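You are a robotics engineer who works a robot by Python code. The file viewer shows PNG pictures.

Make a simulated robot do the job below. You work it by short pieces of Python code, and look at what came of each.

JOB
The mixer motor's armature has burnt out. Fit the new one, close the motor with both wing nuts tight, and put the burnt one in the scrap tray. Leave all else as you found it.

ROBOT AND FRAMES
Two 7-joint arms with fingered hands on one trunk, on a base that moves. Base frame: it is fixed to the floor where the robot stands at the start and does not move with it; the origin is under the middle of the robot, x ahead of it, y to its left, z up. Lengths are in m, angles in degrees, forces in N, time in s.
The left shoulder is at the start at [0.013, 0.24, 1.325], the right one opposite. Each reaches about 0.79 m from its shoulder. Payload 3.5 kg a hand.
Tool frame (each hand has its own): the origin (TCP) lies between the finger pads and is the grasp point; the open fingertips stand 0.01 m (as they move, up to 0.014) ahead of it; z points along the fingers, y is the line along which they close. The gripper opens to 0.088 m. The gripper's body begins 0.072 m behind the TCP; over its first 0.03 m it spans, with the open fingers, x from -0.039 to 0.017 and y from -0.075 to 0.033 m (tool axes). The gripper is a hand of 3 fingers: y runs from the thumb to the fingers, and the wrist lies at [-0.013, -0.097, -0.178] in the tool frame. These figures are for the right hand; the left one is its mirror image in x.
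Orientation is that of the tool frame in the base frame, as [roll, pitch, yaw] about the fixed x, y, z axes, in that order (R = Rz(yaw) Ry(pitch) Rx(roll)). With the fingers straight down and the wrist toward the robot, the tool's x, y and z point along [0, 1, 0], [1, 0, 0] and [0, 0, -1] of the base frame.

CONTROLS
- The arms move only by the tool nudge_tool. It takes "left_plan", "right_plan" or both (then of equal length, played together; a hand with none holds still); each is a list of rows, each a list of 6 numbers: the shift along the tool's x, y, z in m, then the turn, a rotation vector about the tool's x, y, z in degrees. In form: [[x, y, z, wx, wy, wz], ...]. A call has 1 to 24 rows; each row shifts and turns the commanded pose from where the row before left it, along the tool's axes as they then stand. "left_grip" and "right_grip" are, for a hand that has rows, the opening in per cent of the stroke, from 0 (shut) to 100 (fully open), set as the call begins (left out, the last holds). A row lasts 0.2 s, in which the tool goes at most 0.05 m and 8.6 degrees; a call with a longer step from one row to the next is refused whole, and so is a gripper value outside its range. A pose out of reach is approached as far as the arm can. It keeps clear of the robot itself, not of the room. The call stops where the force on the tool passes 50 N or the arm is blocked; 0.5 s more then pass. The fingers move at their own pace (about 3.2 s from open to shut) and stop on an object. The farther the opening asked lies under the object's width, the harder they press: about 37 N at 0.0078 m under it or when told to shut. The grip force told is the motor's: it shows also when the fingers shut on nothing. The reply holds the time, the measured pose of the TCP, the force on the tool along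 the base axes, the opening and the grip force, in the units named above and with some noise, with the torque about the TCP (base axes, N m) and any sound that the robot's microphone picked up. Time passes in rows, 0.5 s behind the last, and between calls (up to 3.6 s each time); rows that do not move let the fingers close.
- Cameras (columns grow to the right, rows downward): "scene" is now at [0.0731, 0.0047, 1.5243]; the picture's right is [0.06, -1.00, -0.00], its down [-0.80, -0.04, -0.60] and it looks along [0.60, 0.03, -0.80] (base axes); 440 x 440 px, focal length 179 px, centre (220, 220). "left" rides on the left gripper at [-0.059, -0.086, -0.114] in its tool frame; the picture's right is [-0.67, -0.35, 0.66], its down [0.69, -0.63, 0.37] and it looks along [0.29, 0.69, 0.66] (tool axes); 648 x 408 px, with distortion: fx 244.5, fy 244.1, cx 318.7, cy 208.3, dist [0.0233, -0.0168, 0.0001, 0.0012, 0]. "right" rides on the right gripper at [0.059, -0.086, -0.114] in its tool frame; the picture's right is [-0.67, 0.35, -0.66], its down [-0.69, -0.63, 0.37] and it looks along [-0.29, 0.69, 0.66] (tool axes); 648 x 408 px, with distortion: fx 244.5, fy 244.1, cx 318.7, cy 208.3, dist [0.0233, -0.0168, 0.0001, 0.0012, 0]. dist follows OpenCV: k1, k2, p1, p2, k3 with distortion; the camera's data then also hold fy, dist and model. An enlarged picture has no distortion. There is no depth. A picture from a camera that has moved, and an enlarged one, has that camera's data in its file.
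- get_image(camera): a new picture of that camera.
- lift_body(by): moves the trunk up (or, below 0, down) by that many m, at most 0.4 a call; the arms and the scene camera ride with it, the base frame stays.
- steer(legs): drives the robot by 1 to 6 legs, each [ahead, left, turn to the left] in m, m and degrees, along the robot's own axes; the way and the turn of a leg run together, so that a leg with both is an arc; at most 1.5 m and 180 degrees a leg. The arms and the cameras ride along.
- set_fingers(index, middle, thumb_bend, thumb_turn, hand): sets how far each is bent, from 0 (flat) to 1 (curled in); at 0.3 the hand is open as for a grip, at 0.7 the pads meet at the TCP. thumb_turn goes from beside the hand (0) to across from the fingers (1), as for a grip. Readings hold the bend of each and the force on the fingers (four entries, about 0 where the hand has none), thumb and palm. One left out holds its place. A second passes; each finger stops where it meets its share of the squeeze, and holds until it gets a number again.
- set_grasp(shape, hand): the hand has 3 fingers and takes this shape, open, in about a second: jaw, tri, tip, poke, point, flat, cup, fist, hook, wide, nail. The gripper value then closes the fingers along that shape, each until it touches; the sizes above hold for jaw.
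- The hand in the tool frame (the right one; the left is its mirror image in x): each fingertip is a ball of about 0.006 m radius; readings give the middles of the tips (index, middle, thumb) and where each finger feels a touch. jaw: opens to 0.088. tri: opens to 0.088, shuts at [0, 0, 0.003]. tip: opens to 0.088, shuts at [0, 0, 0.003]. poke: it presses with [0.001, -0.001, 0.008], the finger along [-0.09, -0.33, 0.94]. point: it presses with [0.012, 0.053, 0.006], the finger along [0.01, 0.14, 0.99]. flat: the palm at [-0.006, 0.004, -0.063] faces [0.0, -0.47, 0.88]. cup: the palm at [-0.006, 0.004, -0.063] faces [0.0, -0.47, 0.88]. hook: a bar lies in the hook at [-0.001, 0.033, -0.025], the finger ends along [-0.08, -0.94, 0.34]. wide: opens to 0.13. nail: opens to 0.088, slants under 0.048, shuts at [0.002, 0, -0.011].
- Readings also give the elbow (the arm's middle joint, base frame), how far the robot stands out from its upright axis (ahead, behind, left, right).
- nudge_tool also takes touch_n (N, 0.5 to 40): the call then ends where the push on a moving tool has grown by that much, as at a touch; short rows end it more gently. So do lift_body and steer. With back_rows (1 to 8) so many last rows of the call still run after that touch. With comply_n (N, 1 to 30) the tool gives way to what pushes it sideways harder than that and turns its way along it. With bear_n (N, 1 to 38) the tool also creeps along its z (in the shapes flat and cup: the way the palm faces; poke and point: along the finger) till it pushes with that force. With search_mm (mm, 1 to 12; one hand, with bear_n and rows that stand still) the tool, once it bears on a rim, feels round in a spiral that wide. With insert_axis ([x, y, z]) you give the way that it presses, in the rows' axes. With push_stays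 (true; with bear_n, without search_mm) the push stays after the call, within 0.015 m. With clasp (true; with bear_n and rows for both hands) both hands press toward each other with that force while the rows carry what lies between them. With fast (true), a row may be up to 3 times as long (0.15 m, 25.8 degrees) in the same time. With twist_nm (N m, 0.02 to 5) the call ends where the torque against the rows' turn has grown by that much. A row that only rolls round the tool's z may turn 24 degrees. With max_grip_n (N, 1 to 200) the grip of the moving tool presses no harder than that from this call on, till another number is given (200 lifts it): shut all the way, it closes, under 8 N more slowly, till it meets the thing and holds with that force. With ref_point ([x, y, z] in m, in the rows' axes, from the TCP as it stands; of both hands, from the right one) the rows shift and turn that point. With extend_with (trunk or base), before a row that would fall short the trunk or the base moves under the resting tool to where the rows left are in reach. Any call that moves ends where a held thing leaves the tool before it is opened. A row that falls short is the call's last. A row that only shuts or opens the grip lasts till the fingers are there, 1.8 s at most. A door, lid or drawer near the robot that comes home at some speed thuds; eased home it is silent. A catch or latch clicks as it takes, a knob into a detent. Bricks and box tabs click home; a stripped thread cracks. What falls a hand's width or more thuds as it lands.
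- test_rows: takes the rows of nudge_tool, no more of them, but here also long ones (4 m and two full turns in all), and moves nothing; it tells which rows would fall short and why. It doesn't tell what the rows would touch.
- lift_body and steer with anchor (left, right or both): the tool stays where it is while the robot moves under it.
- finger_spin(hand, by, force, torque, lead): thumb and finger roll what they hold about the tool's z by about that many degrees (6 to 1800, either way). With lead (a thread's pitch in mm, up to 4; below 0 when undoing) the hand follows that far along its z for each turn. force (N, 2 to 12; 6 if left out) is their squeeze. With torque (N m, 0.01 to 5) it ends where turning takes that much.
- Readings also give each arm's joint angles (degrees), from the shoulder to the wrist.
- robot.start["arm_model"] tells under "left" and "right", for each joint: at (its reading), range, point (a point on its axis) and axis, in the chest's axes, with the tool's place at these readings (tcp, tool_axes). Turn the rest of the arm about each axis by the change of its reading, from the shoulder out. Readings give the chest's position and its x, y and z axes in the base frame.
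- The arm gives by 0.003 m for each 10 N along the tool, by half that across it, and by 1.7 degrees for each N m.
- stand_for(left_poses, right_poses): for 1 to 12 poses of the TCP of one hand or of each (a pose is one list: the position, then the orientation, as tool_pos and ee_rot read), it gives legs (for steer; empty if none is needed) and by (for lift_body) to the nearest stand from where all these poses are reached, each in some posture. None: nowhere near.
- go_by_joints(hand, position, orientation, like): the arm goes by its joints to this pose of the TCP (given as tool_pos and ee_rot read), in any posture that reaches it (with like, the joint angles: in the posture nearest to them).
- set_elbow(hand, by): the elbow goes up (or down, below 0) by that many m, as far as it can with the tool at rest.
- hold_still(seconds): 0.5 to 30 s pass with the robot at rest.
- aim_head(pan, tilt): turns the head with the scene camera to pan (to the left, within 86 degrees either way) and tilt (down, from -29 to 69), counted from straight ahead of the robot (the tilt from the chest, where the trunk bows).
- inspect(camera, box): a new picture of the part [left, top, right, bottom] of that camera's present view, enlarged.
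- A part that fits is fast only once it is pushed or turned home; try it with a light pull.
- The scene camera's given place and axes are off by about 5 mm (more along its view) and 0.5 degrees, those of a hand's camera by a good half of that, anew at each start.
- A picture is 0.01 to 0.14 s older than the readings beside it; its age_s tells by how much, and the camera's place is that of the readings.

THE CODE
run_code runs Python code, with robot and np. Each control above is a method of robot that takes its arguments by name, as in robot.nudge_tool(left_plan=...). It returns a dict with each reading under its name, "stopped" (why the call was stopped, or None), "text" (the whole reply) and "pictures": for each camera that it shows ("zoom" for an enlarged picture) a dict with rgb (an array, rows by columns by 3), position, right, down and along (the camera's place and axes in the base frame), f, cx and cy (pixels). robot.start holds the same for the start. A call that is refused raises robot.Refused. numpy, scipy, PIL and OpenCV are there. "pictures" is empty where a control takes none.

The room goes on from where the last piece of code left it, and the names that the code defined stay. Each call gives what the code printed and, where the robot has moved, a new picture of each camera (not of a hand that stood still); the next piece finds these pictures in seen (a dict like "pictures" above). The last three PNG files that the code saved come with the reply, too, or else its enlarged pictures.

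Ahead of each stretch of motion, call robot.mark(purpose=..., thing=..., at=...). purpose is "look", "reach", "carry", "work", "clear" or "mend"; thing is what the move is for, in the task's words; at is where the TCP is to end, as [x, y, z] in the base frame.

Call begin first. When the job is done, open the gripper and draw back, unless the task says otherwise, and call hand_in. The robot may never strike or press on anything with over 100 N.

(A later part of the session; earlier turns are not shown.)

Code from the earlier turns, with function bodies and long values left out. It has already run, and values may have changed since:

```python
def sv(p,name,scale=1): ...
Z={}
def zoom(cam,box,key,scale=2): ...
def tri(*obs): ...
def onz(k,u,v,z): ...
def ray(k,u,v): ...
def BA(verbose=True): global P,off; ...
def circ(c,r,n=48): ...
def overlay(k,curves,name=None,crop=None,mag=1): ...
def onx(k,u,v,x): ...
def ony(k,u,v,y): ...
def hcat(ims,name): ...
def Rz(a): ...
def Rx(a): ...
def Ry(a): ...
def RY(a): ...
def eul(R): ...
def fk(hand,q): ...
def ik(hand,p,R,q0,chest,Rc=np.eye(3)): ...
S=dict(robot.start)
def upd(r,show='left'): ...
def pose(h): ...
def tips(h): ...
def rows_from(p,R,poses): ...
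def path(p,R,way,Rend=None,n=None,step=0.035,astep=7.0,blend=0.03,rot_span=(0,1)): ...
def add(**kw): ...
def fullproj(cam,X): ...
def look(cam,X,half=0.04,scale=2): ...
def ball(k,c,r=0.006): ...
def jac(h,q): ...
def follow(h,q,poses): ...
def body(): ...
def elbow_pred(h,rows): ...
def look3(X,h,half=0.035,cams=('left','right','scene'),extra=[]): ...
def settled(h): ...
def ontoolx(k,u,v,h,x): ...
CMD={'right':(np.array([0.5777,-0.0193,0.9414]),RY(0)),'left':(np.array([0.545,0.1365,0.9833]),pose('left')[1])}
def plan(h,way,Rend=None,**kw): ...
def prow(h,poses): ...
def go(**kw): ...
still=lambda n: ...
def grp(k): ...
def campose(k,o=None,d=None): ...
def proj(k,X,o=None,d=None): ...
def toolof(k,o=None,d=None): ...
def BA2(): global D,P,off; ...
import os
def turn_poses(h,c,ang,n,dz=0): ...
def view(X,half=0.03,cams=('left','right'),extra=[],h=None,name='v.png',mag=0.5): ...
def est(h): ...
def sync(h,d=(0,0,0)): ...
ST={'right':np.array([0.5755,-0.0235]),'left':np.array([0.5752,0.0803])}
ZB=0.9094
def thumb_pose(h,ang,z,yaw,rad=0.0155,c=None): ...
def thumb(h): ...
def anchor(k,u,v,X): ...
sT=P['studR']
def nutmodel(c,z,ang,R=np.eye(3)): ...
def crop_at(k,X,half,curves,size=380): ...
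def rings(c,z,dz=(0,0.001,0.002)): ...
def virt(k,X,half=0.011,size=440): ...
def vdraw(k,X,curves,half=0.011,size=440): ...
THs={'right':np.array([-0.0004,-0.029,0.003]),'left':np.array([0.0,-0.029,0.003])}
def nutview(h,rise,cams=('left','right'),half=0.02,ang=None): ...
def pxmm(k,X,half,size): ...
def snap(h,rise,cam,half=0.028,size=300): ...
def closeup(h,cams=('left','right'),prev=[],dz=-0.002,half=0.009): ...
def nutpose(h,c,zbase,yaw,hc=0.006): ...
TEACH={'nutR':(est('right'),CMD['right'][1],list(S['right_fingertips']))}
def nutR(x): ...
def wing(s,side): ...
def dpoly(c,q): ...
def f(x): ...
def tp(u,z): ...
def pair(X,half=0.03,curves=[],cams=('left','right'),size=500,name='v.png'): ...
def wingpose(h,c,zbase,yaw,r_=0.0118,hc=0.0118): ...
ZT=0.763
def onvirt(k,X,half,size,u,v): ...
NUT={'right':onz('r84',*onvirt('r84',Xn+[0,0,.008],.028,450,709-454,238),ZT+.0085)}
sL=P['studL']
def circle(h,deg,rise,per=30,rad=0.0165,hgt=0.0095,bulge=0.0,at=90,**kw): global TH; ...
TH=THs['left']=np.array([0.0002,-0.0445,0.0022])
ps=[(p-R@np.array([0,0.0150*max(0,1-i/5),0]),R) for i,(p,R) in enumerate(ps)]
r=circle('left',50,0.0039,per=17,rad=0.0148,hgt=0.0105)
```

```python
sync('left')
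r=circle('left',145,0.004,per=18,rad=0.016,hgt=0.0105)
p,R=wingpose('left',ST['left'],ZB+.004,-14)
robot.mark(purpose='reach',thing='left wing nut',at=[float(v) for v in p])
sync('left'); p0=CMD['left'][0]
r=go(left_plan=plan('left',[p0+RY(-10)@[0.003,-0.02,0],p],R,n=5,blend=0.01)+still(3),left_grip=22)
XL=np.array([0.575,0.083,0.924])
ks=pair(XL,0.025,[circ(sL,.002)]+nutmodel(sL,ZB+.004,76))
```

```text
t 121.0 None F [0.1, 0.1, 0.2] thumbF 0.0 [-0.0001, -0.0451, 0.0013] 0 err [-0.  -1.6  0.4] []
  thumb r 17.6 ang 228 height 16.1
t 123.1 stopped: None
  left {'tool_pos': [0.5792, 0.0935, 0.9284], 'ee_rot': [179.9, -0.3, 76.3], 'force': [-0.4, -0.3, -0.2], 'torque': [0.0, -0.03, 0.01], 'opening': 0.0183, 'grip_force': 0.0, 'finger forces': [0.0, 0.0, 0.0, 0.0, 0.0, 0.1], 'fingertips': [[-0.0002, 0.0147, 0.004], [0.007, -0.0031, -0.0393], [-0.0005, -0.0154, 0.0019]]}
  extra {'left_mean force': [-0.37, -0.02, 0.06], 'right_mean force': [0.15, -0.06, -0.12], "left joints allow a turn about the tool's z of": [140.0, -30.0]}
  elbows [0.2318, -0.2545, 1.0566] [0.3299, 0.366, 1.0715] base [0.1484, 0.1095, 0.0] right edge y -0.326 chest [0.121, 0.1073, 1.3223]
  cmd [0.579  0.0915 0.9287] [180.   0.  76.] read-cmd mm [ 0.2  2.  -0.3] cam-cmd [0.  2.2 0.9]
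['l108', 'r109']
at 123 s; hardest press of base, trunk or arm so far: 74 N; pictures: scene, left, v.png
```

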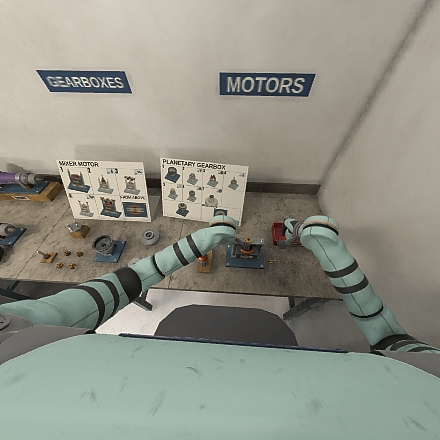

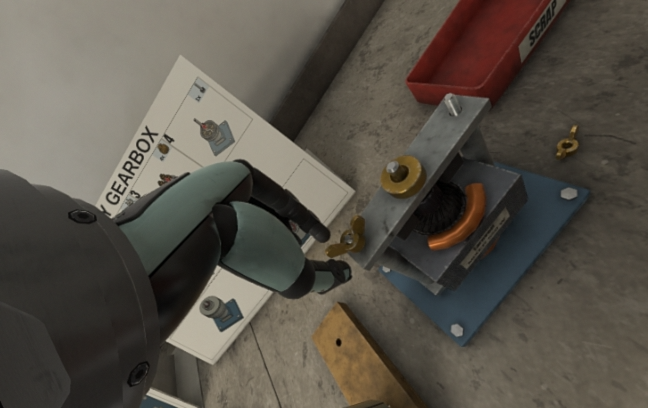

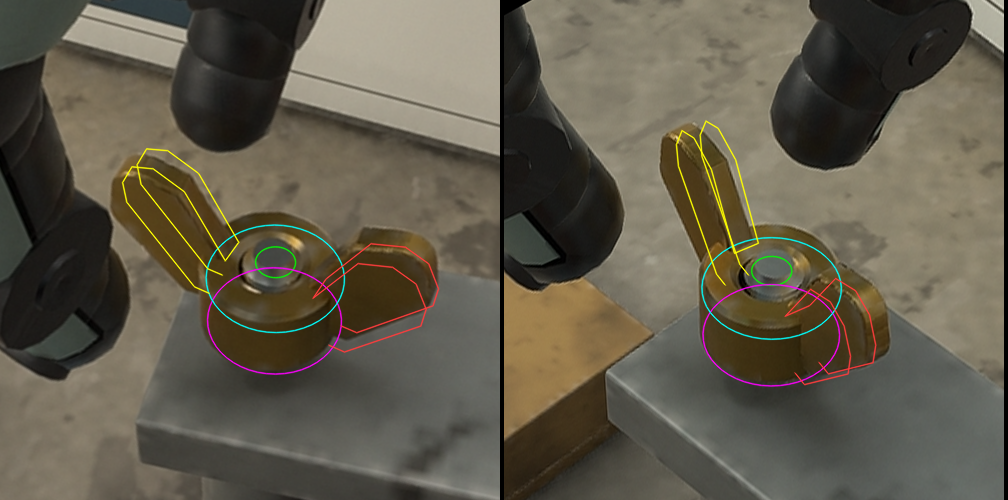

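```python
sync('left'); p,R=wingpose('left',ST['left'],ZB+.0042,-9)
r=go(left_plan=plan('left',[p],R,n=2)+still(4),left_grip=0,max_grip_n=3)
TEACH['nutL']=(est('left'),CMD['left'][1],list(S['left_fingertips']))
robot.mark(purpose='carry',thing='left wing nut',at=[0.475,0.125,0.779])
r=go(left_plan=prow('left',turn_poses('left',ST['left'],6,4,dz=0.004)),touch_n=4)
ks=pair(XL+[0,0,.004],0.025,[circ(sL,.002)]+nutmodel(sL,ZB+.008,87))
```

```text
t 124.6 stopped: None
  left {'tool_pos': [0.5775, 0.0918, 0.9289], 'ee_rot': [-179.9, -0.3, 80.9], 'force': [0.3, -0.7, 0.9], 'torque': [0.02, -0.02, 0.01], 'opening': 0.0, 'grip_force': 3.3, 'finger forces': [3.8, 0.0, 0.0, 0.0, 3.3, 0.1], 'fingertips': [[0.0001, 0.0045, 0.0036], [0.0072, -0.0036, -0.044], [0.0001, -0.0083, 0.003]]}
  extra {'left_mean force': [0.14, 0.29, 0.33], 'left_touch': [[-0.0021, 0.0003, 0.0034], None, [0.0005, -0.0037, 0.0029]], 'right_mean force': [0.14, -0.04, -0.11], "left joints allow a turn about the tool's z of": [140.0, -30.0]}
  elbows [0.2318, -0.2545, 1.0566] [0.3277, 0.3544, 1.0651] base [0.1484, 0.1095, 0.0] right edge y -0.326 chest [0.1213, 0.1071, 1.3223]
  cmd [0.578  0.0918 0.9289] [180.   0.  81.] read-cmd mm [-0.5  0.   0. ] cam-cmd [1.6 0.2 0.2]
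t 125.8 stopped: None
  left {'tool_pos': [0.5772, 0.0907, 0.9324], 'ee_rot': [179.8, 0.0, 86.9], 'force': [0.2, -0.5, -0.4], 'torque': [-0.03, -0.01, -0.01], 'opening': 0.0, 'grip_force': 3.0, 'finger forces': [3.8, 0.1, 0.1, 0.0, 3.1, 0.1], 'fingertips': [[0.0001, 0.0045, 0.0036], [0.0072, -0.0026, -0.0452], [0.0001, -0.0083, 0.003]]}
  extra {'left_touch': [[-0.0018, 0.0002, 0.0041], None, [-0.0001, -0.003, 0.0028]], "left joints allow a turn about the tool's z of": [150.0, -20.0]}
  elbows [0.2318, -0.2545, 1.0566] [0.3175, 0.3412, 1.0633] base [0.1484, 0.1095, 0.0] right edge y -0.326 chest [0.1211, 0.1071, 1.3223]
  cmd [0.5768 0.092  0.9329] [180.   0.  87.] read-cmd mm [ 0.4 -1.3 -0.5] cam-cmd [ 0.7 -1.  -0.1]
['l110', 'r111']
at 126 s; hardest press of base, trunk or arm so far: 74 N; pictures: scene, left, v.png
```

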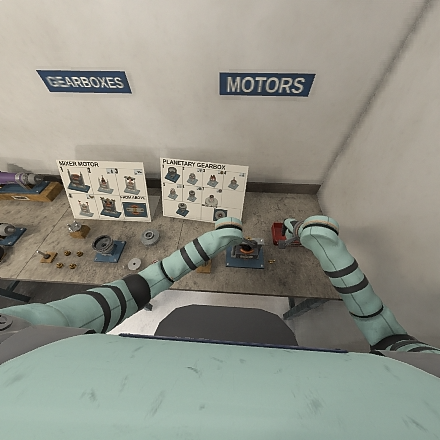

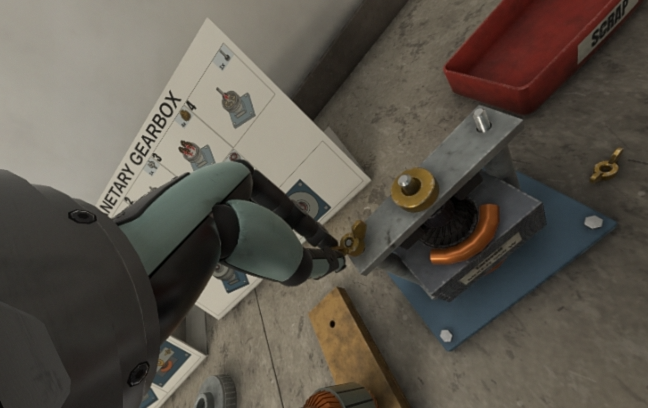

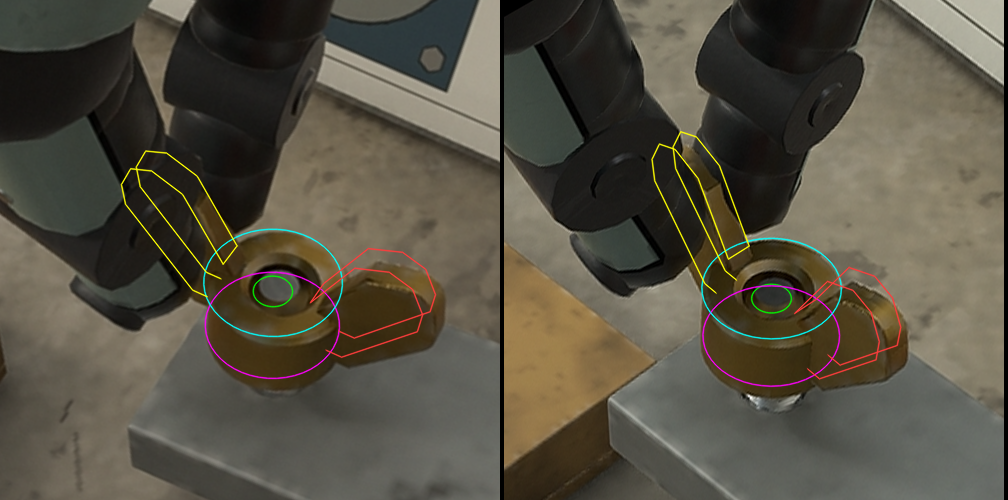

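```python
r=go(left_plan=[[0.0001,0,-0.002,0,0,0]]*4+[[0,0,-0.0035,0,0,0]]*2,touch_n=4,show=False); print(r['stopped'],r['left_finger forces'],r['left_fingertips'])
assert r['stopped'] is None and r['left_finger forces'][0]>2
sync('left')
r=go(left_plan=plan('left',[[0.48,0.115,0.955],[0.48,0.115,0.788]],RY(-8),step=0.028))
p=est('left'); Xn=p+RY(-8)@[-0.012,-0.002,0.0165]
ks=pair(Xn+[0,0,.008],0.028,nutmodel(Xn,Xn[2],82),cams=('left','right'),size=420)
```

```text
None [3.4, 0.0, 0.1, 0.0, 3.5, 0.0] [[-0.0021, 0.0042, 0.0043], [0.0072, -0.0026, -0.0452], [-0.0012, -0.0086, 0.0013]]
t 130.1 stopped: None
  left {'tool_pos': [0.4796, 0.1143, 0.7857], 'ee_rot': [179.9, 0.0, 82.1], 'force': [0.6, 0.1, 0.1], 'torque': [-0.03, 0.0, 0.02], 'opening': 0.0, 'grip_force': 3.0, 'finger forces': [3.5, 0.0, 0.1, 0.0, 3.5, 0.1], 'fingertips': [[-0.0021, 0.0042, 0.0043], [0.0072, -0.0026, -0.0452], [-0.0014, -0.008, 0.0021]]}
  extra {'left_touch': [[-0.0017, 0.0, 0.0031], None, [-0.0006, -0.0036, 0.0026]], "left joints allow a turn about the tool's z of": [160.0, -40.0]}
  elbows [0.2321, -0.2544, 1.0565] [0.2617, 0.3878, 1.0435] base [0.1484, 0.1095, 0.0] right edge y -0.326 chest [0.1212, 0.1084, 1.3241]
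  cmd [0.48  0.115 0.788] [180.   0.  82.] read-cmd mm [-0.4 -0.7 -2.3] cam-cmd [-0.3 -1.7 -0.4]
['l112', 'r113']
at 130 s; hardest press of base, trunk or arm so far: 74 N; pictures: scene, left, v.png
```

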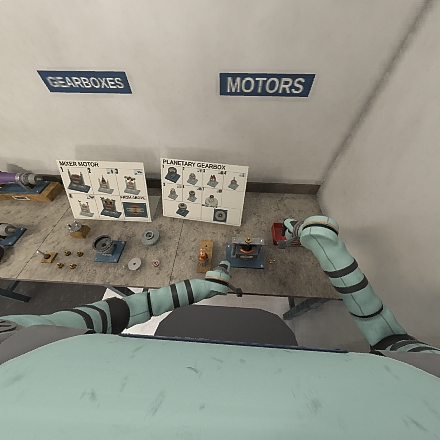

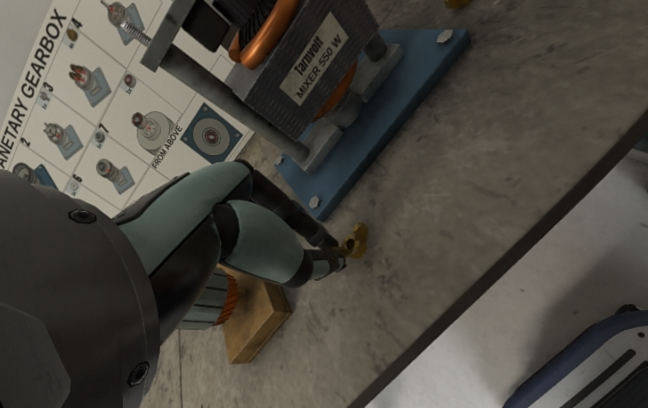

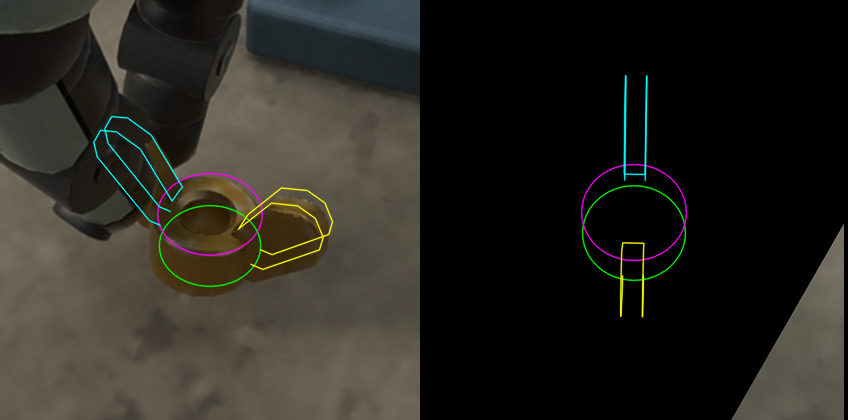

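```python
r=go(left_plan=[[0,0,d,0,0,0] for d in(0.003,0.0025,0.0017,0.001)],touch_n=3,show=False); print(r['stopped'],est('left'),r['left_finger forces'])
Xn=np.array([Xn[0],Xn[1],ZT]); im1=vdraw(pair(Xn+[0,0,.008],0.028,cams=('left',))[0],Xn+[0,0,.008],[],0.028,400)
robot.mark(purpose='clear',thing='left wing nut',at=[0.48,0.115,0.779])
r=go(left_plan=still(2),left_grip=22,show=False)
k=pair(Xn+[0,0,.008],0.028,cams=('left',))[0]; im2=vdraw(k,Xn+[0,0,.008],[],0.028,400); hcat([im1,im2],'v.png')
```

```text
None [0.4806 0.1149 0.7793] [3.4, 0.0, 0.0, 0.1, 3.4, 0.0]
['l114']
['l115']
at 133 s; hardest press of base, trunk or arm so far: 74 N; pictures: scene, left, v.png
```

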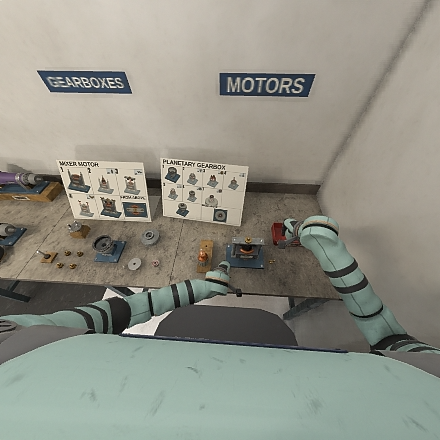

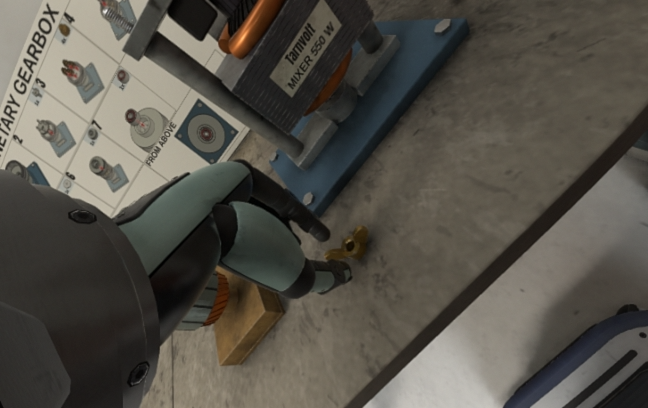

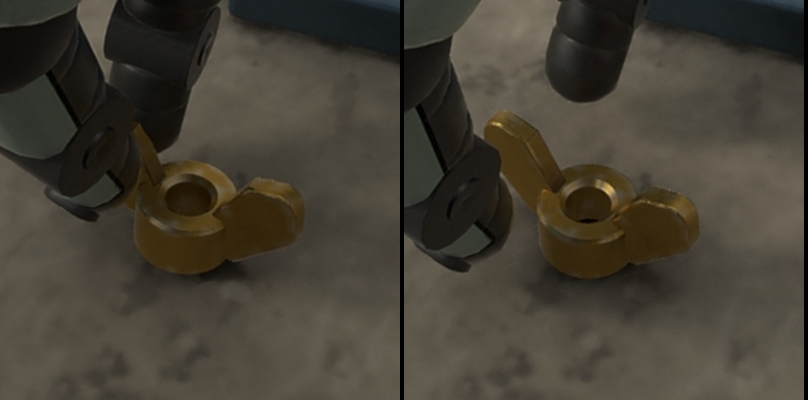

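```python
NUT['left']=onz(k,*onvirt(k,Xn+[0,0,.008],.028,400,590-404,196),ZT+.0085); print(NUT)
TEACH['nutL_table']=(est('left'),CMD['left'][1])
MC=np.array([0.5753,0.0285])
robot.mark(purpose='reach',thing='bridge of the motor',at=[0.576,0.030,0.910])
upd(robot.set_grasp(shape='jaw',hand='right'),None)
sync('left'); sync('right')
lp=plan('left',[[0.48,0.12,0.975],[0.595,0.17,0.985]],RY(-45),n=16,blend=0.05,rot_span=(0.42,1))
rp=still(9)+plan('right',[[0.576,0.030,0.975],[0.576,0.030,0.938]],RY(0),n=9)
r=go(left_plan=lp+still(2),right_plan=rp,right_grip=48)
XC=np.array([*MC,0.915])
ks=pair(XC,0.045,[circ(P['shaft'],.003),circ(sL,.002),circ(sT,.002)]+[ball('l115',t) for t in []])
```

```text
{'right': array([ 0.554 , -0.09  ,  0.7715]), 'left': array([0.4756, 0.1042, 0.7715])}
t 139.7 stopped: None
  left {'tool_pos': [0.5937, 0.1697, 0.9851], 'ee_rot': [-180.0, -0.1, 45.1], 'force': [0.2, 0.3, 0.1], 'torque': [0.01, 0.01, 0.04], 'opening': 0.0185, 'grip_force': 0.0, 'finger forces': [0.0, 0.0, 0.1, 0.0, 0.1, 0.0], 'fingertips': [[-0.0009, 0.0163, 0.0043], [0.0064, -0.0023, -0.0406], [-0.0006, -0.0164, 0.0028]]}
  right {'tool_pos': [0.5753, 0.0318, 0.9401], 'ee_rot': [-179.9, 0.4, 90.5], 'force': [0.3, 0.6, 0.7], 'torque': [0.01, -0.01, 0.0], 'opening': 0.042, 'grip_force': 0.1, 'finger forces': [0.0, 0.1, 0.0, 0.0, 0.0, 0.0], 'fingertips': [[0.0047, 0.0269, 0.0026], [-0.0088, 0.0273, 0.0027], [0.0006, -0.0281, 0.0017]]}
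  extra {"left joints allow a turn about the tool's z of": [250.0, -90.0], "right joints allow a turn about the tool's z of": [30.0, -300.0]}
  elbows [0.2823, -0.1766, 1.051] [0.3573, 0.4686, 1.124] base [0.1484, 0.1095, 0.0] right edge y -0.243 chest [0.121, 0.1087, 1.3249]
  cmd [0.576 0.03  0.938] [180.   0.  90.] read-cmd mm [-0.7  1.8  2.1] cam-cmd [-1.7  2.4  2.8]
  cmd [0.595 0.17  0.985] [180.   0.  45.] read-cmd mm [-1.3 -0.3  0.1] cam-cmd [-1.  -0.8 -1.2]
['l116', 'r117']
at 140 s; hardest press of base, trunk or arm so far: 74 N; pictures: scene, right, left, v.png
```

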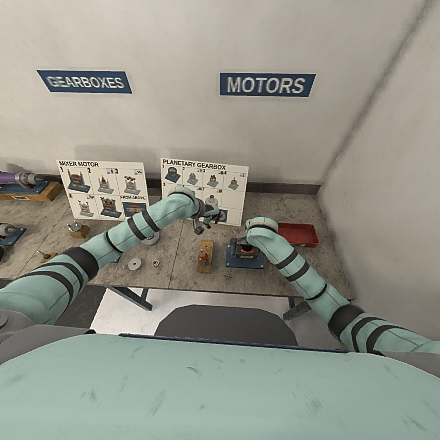

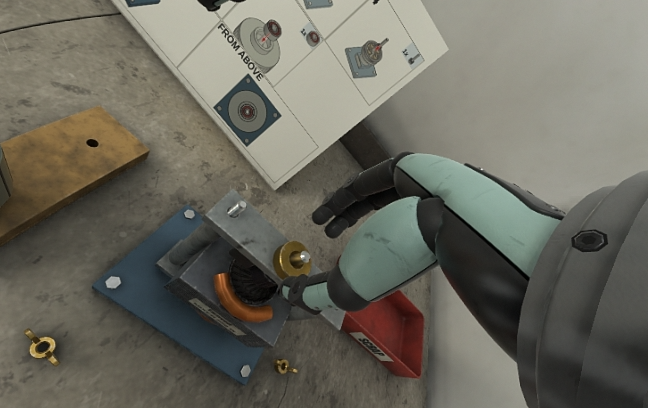

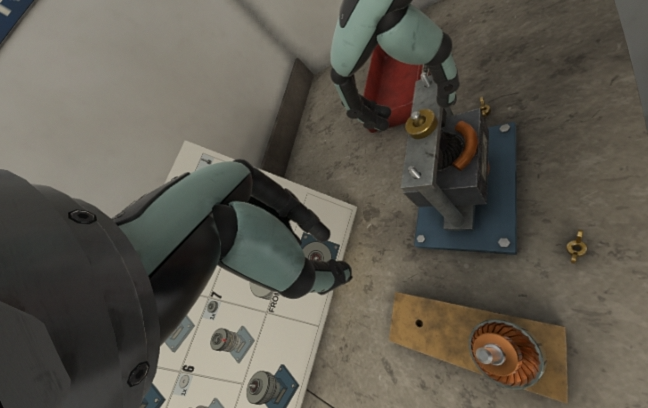

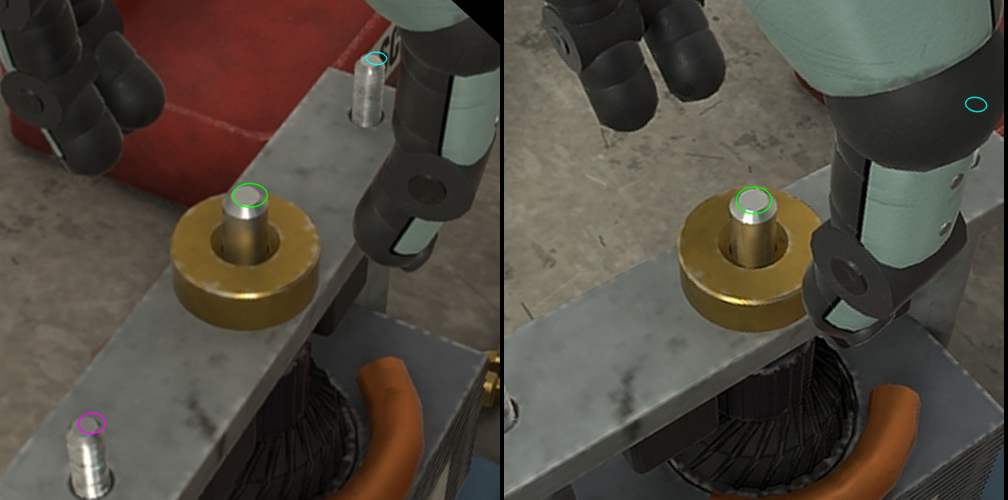

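```python
CMD['right']=(CMD['right'][0]+0.7*(est('right')-CMD['right'][0]),pose('right')[1])
r=go(right_plan=plan('right',[[0.5762,0.0295,0.925],[0.5762,0.0295,0.9093]],RY(0),n=5),touch_n=6,show=False); print(r['stopped'],est('right'))
d=np.array([0.5762,0.0295,0.9093])-est('right'); print(d)
r=go(right_plan=prow('right',[(CMD['right'][0]+0.7*d,RY(0))])+still(5),right_grip=0,max_grip_n=10)
ks=pair(XC-[0,0,.006],0.035,[circ(P['shaft'],.003)])
```

```text
None [0.576  0.0307 0.9082]
[ 0.0002 -0.0012  0.0011]
t 142.9 stopped: None
  right {'tool_pos': [0.5759, 0.028, 0.9087], 'ee_rot': [-179.9, 0.0, 89.8], 'force': [2.8, 0.3, 0.6], 'torque': [-0.01, -0.05, 0.0], 'opening': 0.0242, 'grip_force': 10.6, 'finger forces': [7.1, 4.0, 0.1, 0.0, 7.8, 0.1], 'fingertips': [[0.0048, 0.0172, 0.0027], [-0.0094, 0.0166, 0.005], [0.0004, -0.0194, 0.0016]]}
  extra {'left_mean force': [0.22, 0.11, 0.0], 'right_mean force': [1.26, 0.21, 0.51], 'right_touch': [[0.0053, 0.0124, 0.0032], [-0.009, 0.013, 0.004], [0.0001, -0.0148, 0.0011]], "right joints allow a turn about the tool's z of": [40.0, -230.0]}
  elbows [0.2757, -0.1874, 1.0499] [0.3573, 0.4686, 1.124] base [0.1484, 0.1095, 0.0] right edge y -0.252 chest [0.1232, 0.1092, 1.3238]
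  cmd [0.5764 0.0287 0.9101] [180.   0.  90.] read-cmd mm [-0.5 -0.7 -1.4] cam-cmd [-0.8  0.1 -2.5]
['l118', 'r119']
at 143 s; hardest press of base, trunk or arm so far: 74 N; pictures: scene, right, v.png
```

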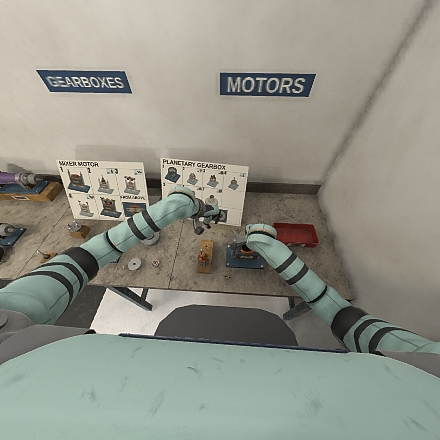

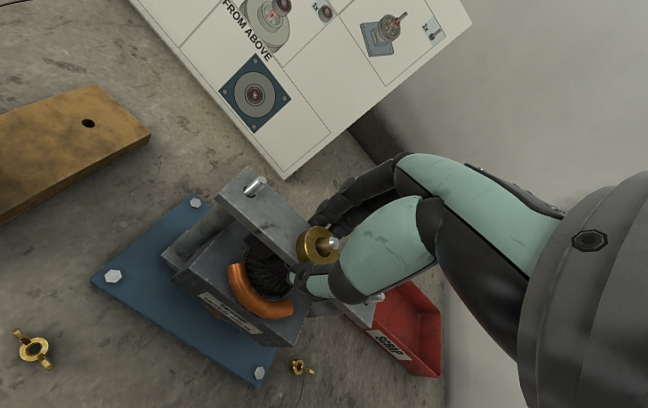

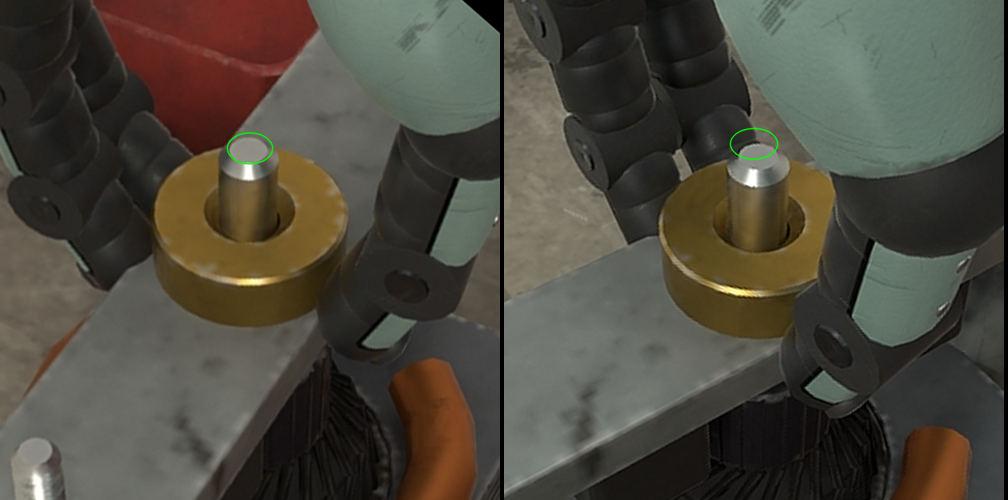

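```python
TEACH['bridge']=(est('right'),CMD['right'][1],list(S['right_fingertips']))
robot.mark(purpose='carry',thing='bridge of the motor',at=[0.555,-0.095,0.975])
r=go(right_plan=[[0,0.0003,-0.0015,0,0,0]]*2+[[0,0,-0.0025,0,0,0]]*3,touch_n=7)
ks=pair(XC,0.07,[circ(P['shaft'],.003)])
```

```text
t 144.2 stopped: None
  right {'tool_pos': [0.5766, 0.0278, 0.9186], 'ee_rot': [-179.9, -0.1, 89.8], 'force': [1.5, -0.2, -1.1], 'torque': [-0.01, -0.01, -0.05], 'opening': 0.0238, 'grip_force': 10.0, 'finger forces': [6.1, 3.4, 0.1, 0.0, 8.9, 0.1], 'fingertips': [[0.0048, 0.0172, 0.0027], [-0.0094, 0.0166, 0.005], [0.0004, -0.0194, 0.0016]]}
  extra {'right_touch': [[0.0044, 0.0125, 0.0025], [-0.0089, 0.0127, 0.0038], [-0.0002, -0.015, 0.0017]], "right joints allow a turn about the tool's z of": [40.0, -230.0]}
  elbows [0.274, -0.1846, 1.0492] [0.3573, 0.4686, 1.124] base [0.1484, 0.1095, 0.0] right edge y -0.249 chest [0.1229, 0.1093, 1.3239]
  cmd [0.577  0.0287 0.9206] [180.   0.  90.] read-cmd mm [-0.4 -0.9 -2. ] cam-cmd [-0.2  0.1 -2.5]
['l120', 'r121']
at 144 s; hardest press of base, trunk or arm so far: 74 N; pictures: scene, right, v.png
```

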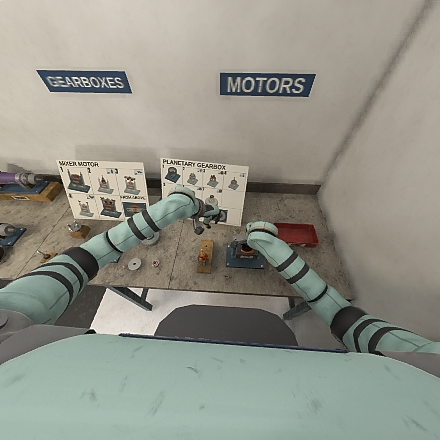

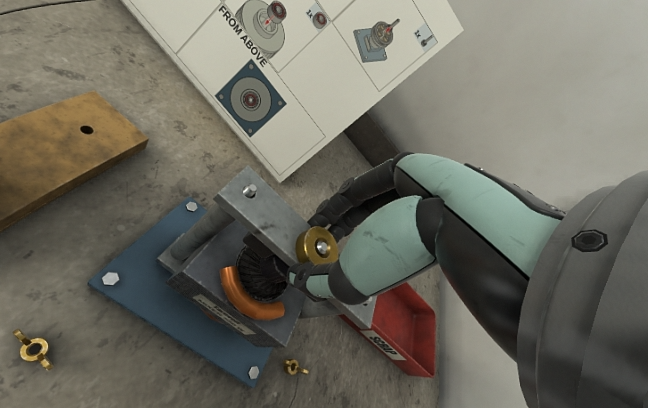

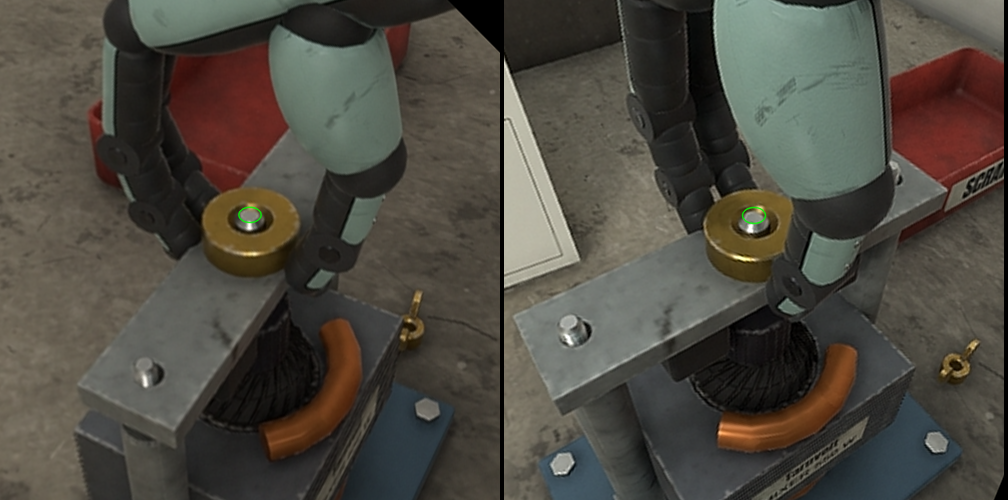

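```python
TEACH['bridge10']=(est('right'),CMD['right'][1]); kb0=look('right',est('right'),0.075); os.remove(kb0+'.png')
r=go(right_plan=[[0,0,-0.0035,0,0,0]]*3+[[0,0,-0.005,0,0,0]]*2+[[0,0,-0.009,0,0,0]]*3+[[0,0,-0.006,0,0,0]],touch_n=7)
kb1=look('right',est('right'),0.075); os.remove(kb1+'.png')
hcat([Z[kb0]['rgb'],Z[kb1]['rgb']],'a.png')
```

```text
t 146.9 stopped: None
  right {'tool_pos': [0.5768, 0.0283, 0.973], 'ee_rot': [-179.8, -0.1, 89.9], 'force': [0.2, 1.1, -1.6], 'torque': [0.02, 0.03, 0.0], 'opening': 0.0237, 'grip_force': 9.6, 'finger forces': [5.8, 3.2, 0.0, 0.0, 9.0, 0.0], 'fingertips': [[0.0049, 0.0166, 0.0032], [-0.0094, 0.0166, 0.005], [0.0004, -0.0194, 0.0016]]}
  extra {'right_touch': [[0.0051, 0.0128, 0.0026], [-0.009, 0.0135, 0.0044], [0.0, -0.0144, 0.002]], "right joints allow a turn about the tool's z of": [30.0, -300.0]}
  elbows [0.283, -0.1691, 1.0474] [0.3573, 0.4686, 1.124] base [0.1484, 0.1095, 0.0] right edge y -0.234 chest [0.1222, 0.1088, 1.3241]
  cmd [0.577  0.0287 0.9741] [180.   0.  90.] read-cmd mm [-0.2 -0.4 -1.1] cam-cmd [-0.4 -0.1 -1.5]
at 147 s; hardest press of base, trunk or arm so far: 74 N; pictures: scene, right, a.png
```

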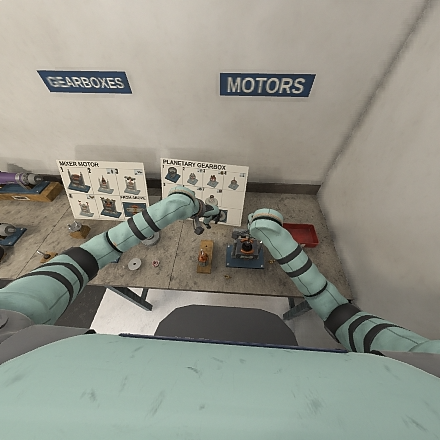

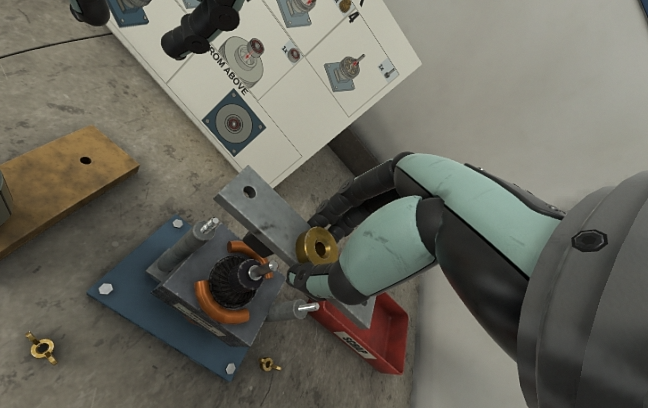

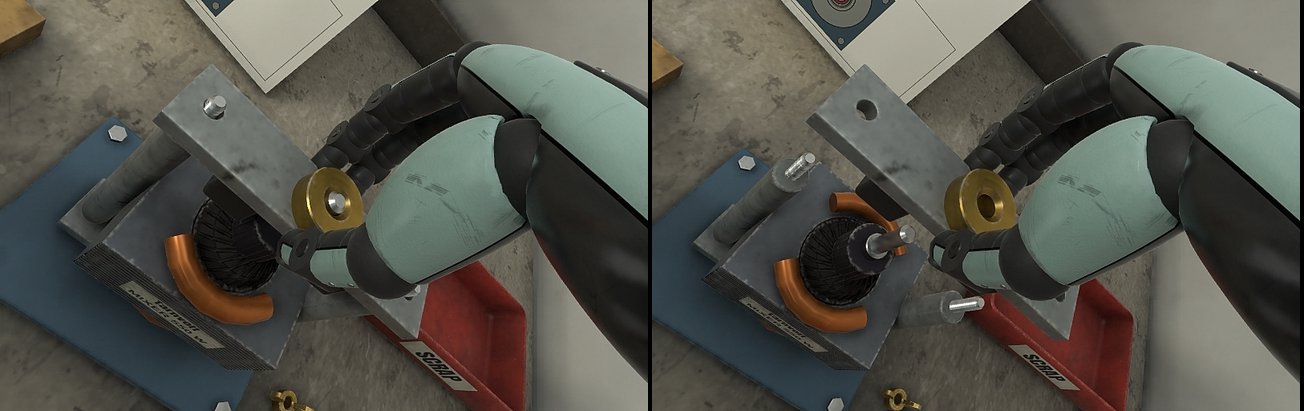

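```python
upd(robot.set_grasp(shape='jaw',hand='left'),None)
sync('left'); sync('right')
GA=np.array([0.0012,-0.0006,0.003])
def armpose(c,zc,yaw): R=RY(yaw); return np.array([c[0],c[1],zc])-R@GA,R
p,R=armpose(MC,0.886,-35)
robot.mark(purpose='reach',thing='burnt armature',at=[float(v) for v in p])
rp=plan('right',[[0.555,-0.088,0.985]],RY(1),n=8); print(elbow_pred('right',rp)[0][:,1].min())
r=go(right_plan=rp+still(6),left_plan=still(4)+plan('left',[[p[0],p[1],0.98],[p[0],p[1],0.945]],R,n=10),left_grip=46)
XA=np.array([*MC,0.905])
ks=pair(XA,0.05,[circ(P['shaft'],.003),circ([*MC,.8945],.0125),circ([*MC,.8765],.0125)])
```

```text
-0.2565879853637487
t 151.8 stopped: None
  left {'tool_pos': [0.5747, 0.0287, 0.9455], 'ee_rot': [-179.8, 0.0, 55.1], 'force': [0.4, 0.0, 0.0], 'torque': [-0.03, -0.01, 0.02], 'opening': 0.0401, 'grip_force': 0.0, 'finger forces': [0.0, 0.0, 0.0, 0.0, 0.1, 0.0], 'fingertips': [[-0.005, 0.0258, 0.0034], [0.0089, 0.0254, 0.0027], [-0.0001, -0.0273, 0.0034]]}
  right {'tool_pos': [0.5533, -0.0857, 0.986], 'ee_rot': [-179.9, -0.2, 90.5], 'force': [0.6, 0.6, -0.9], 'torque': [-0.05, 0.01, 0.01], 'opening': 0.0227, 'grip_force': 9.6, 'finger forces': [5.7, 3.5, 0.0, 0.0, 9.1, 0.0], 'fingertips': [[0.0049, 0.0166, 0.0032], [-0.008, 0.0173, 0.0028], [0.001, -0.0205, 0.0013]]}
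  extra {'right_touch': [[0.0048, 0.0133, 0.0043], [-0.0075, 0.0122, 0.003], [0.0009, -0.0146, 0.002]], "left joints allow a turn about the tool's z of": [100.0, -40.0], "right joints allow a turn about the tool's z of": [60.0, -300.0]}
  elbows [0.2407, -0.2572, 1.0592] [0.3755, 0.3511, 1.1024] base [0.1484, 0.1095, 0.0] right edge y -0.329 chest [0.1222, 0.1075, 1.3232]
  cmd [ 0.555 -0.088  0.985] [180.   0.  91.] read-cmd mm [-1.7  2.3  1. ] cam-cmd [-2.2  2.4  1.3]
  cmd [0.5751 0.0272 0.945 ] [180.   0.  55.] read-cmd mm [-0.4  1.5  0.5] cam-cmd [0.7 1.5 0.4]
['l124', 'r125']
at 152 s; hardest press of base, trunk or arm so far: 74 N; pictures: scene, right, left, v.png
```

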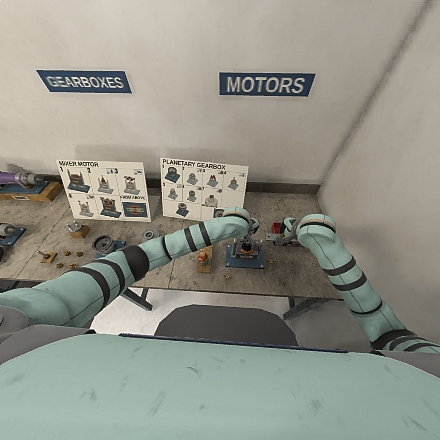

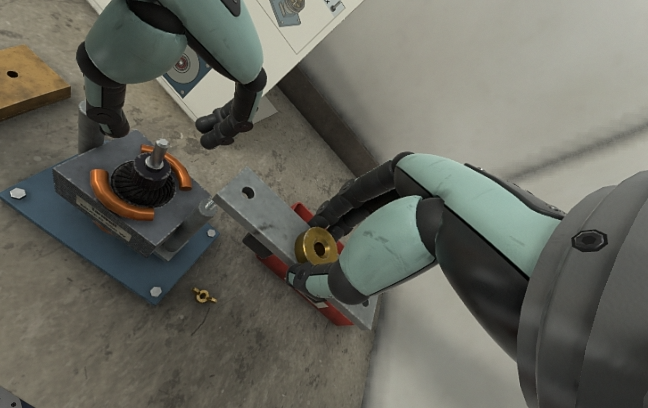

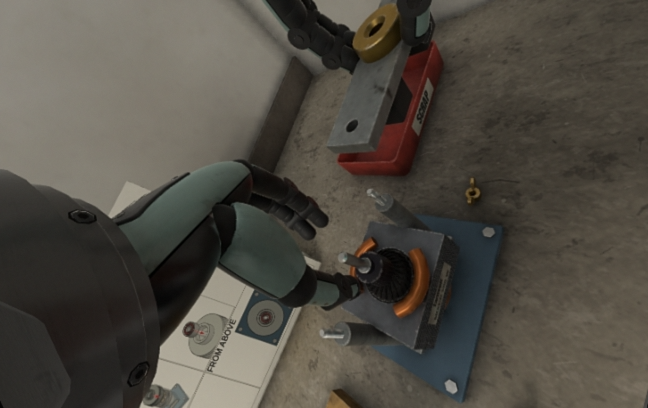

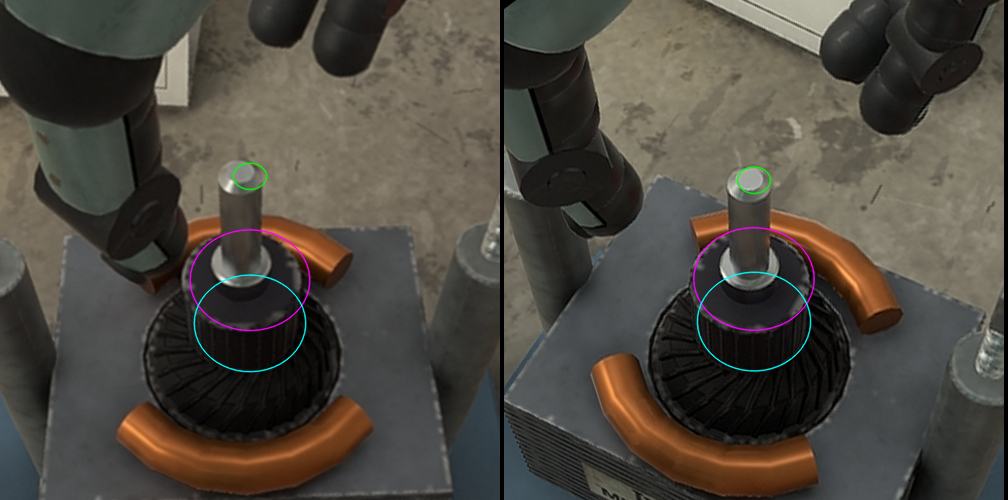

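```python
CMD['left']=(CMD['left'][0]+[0,0.0005,0.0004],CMD['left'][1])
r=go(left_plan=plan('left',[p],R,n=6),show=False); d=p+[0,0.0005,0]-est('left'); print(r['stopped'],d,r['left_finger forces'])
r=go(left_plan=prow('left',[(CMD['left'][0]+0.6*d,R)])+still(5),left_grip=0,max_grip_n=20)
ks=pair(XA,0.05,[circ(P['shaft'],.003),circ([*MC,.8945],.0125)])
```

```text
None [-0.0021  0.0015  0.0004] [0.0, 0.0, 0.0, 0.1, 0.1, 0.0]
t 154.9 stopped: None
  left {'tool_pos': [0.5747, 0.0269, 0.8888], 'ee_rot': [-179.8, 0.0, 55.1], 'force': [0.4, 0.5, 0.3], 'torque': [-0.03, -0.03, -0.03], 'opening': 0.018, 'grip_force': 20.1, 'finger forces': [12.9, 7.3, 0.0, 0.0, 17.8, 0.1], 'fingertips': [[-0.0039, 0.015, 0.0034], [0.0097, 0.0153, 0.0028], [-0.0003, -0.0149, 0.0023]]}
  extra {'left_mean force': [0.3, -0.51, 0.07], 'left_touch': [[-0.0029, 0.0121, 0.0029], [0.0083, 0.0106, 0.0027], [0.0005, -0.011, 0.0017]], 'right_mean force': [-0.09, -0.28, -1.39], 'right_touch': [[0.0048, 0.0134, 0.004], [-0.0074, 0.0121, 0.0026], [0.001, -0.0155, 0.0022]], "left joints allow a turn about the tool's z of": [90.0, -40.0]}
  elbows [0.2407, -0.2572, 1.0592] [0.3653, 0.3437, 1.0943] base [0.1484, 0.1095, 0.0] right edge y -0.329 chest [0.1224, 0.1072, 1.3232]
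  cmd [0.5738 0.0281 0.8892] [180.   0.  55.] read-cmd mm [ 0.9 -1.2 -0.4] cam-cmd [ 1.5 -1.2 -0.4]
['l126', 'r127']
at 155 s; hardest press of base, trunk or arm so far: 74 N; pictures: scene, left, v.png
```

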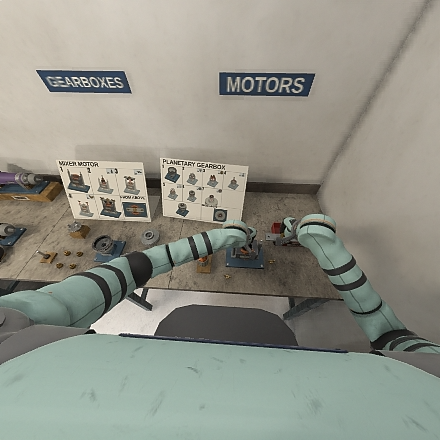

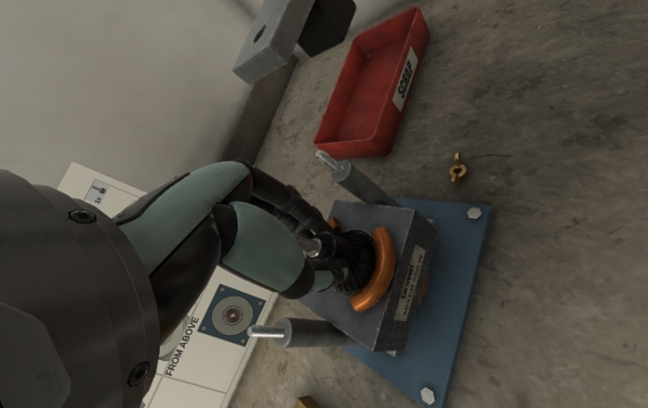

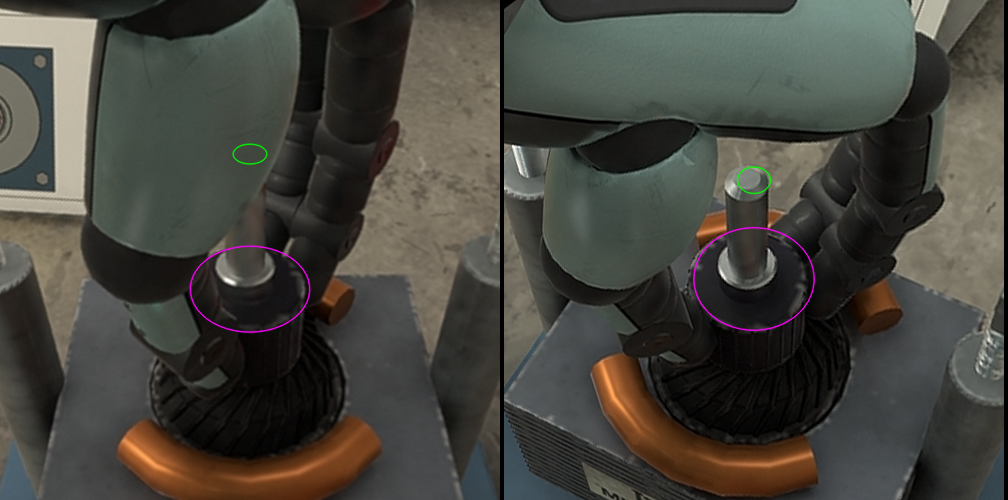

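```python
TEACH['arm']=(est('left'),CMD['left'][1],list(S['left_fingertips']))
robot.mark(purpose='carry',thing='burnt armature',at=[0.609,0.207,0.880])
r=go(left_plan=[[0,0,-d,0,0,0] for d in(0.002,0.003,0.004,0.005,0.005)]+still(2),touch_n=12)
assert r['stopped'] is None
ks=pair(XA,0.06)
```

```text
t 156.4 stopped: None
  left {'tool_pos': [0.5746, 0.0275, 0.9078], 'ee_rot': [-179.7, 0.0, 55.1], 'force': [0.3, -0.4, -8.9], 'torque': [-0.01, 0.02, 0.0], 'opening': 0.0173, 'grip_force': 20.1, 'finger forces': [12.1, 7.4, 0.0, 0.0, 17.3, 0.0], 'fingertips': [[-0.0039, 0.015, 0.0034], [0.0099, 0.0151, 0.0029], [-0.0003, -0.0149, 0.0023]]}
  extra {'left_mean force': [-0.56, 0.14, -7.35], 'left_touch': [[-0.003, 0.0119, 0.0031], [0.0074, 0.0114, 0.0032], [-0.0002, -0.013, 0.002]], 'right_mean force': [-0.35, -0.11, -1.12], 'right_touch': [[0.0051, 0.0132, 0.0038], [-0.0083, 0.0125, 0.0033], [0.0012, -0.0148, 0.0021]], "left joints allow a turn about the tool's z of": [90.0, -40.0]}
  elbows [0.2395, -0.2569, 1.0625] [0.368, 0.3459, 1.0951] base [0.1484, 0.1095, 0.0] right edge y -0.33 chest [0.1221, 0.1079, 1.3227]
  cmd [0.5738 0.0281 0.9082] [180.   0.  55.] read-cmd mm [ 0.8 -0.6 -0.4] cam-cmd [ 1.9 -1.4  0.3]
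['l128', 'r129']
at 156 s; hardest press of base, trunk or arm so far: 74 N; pictures: scene, left, v.png
```

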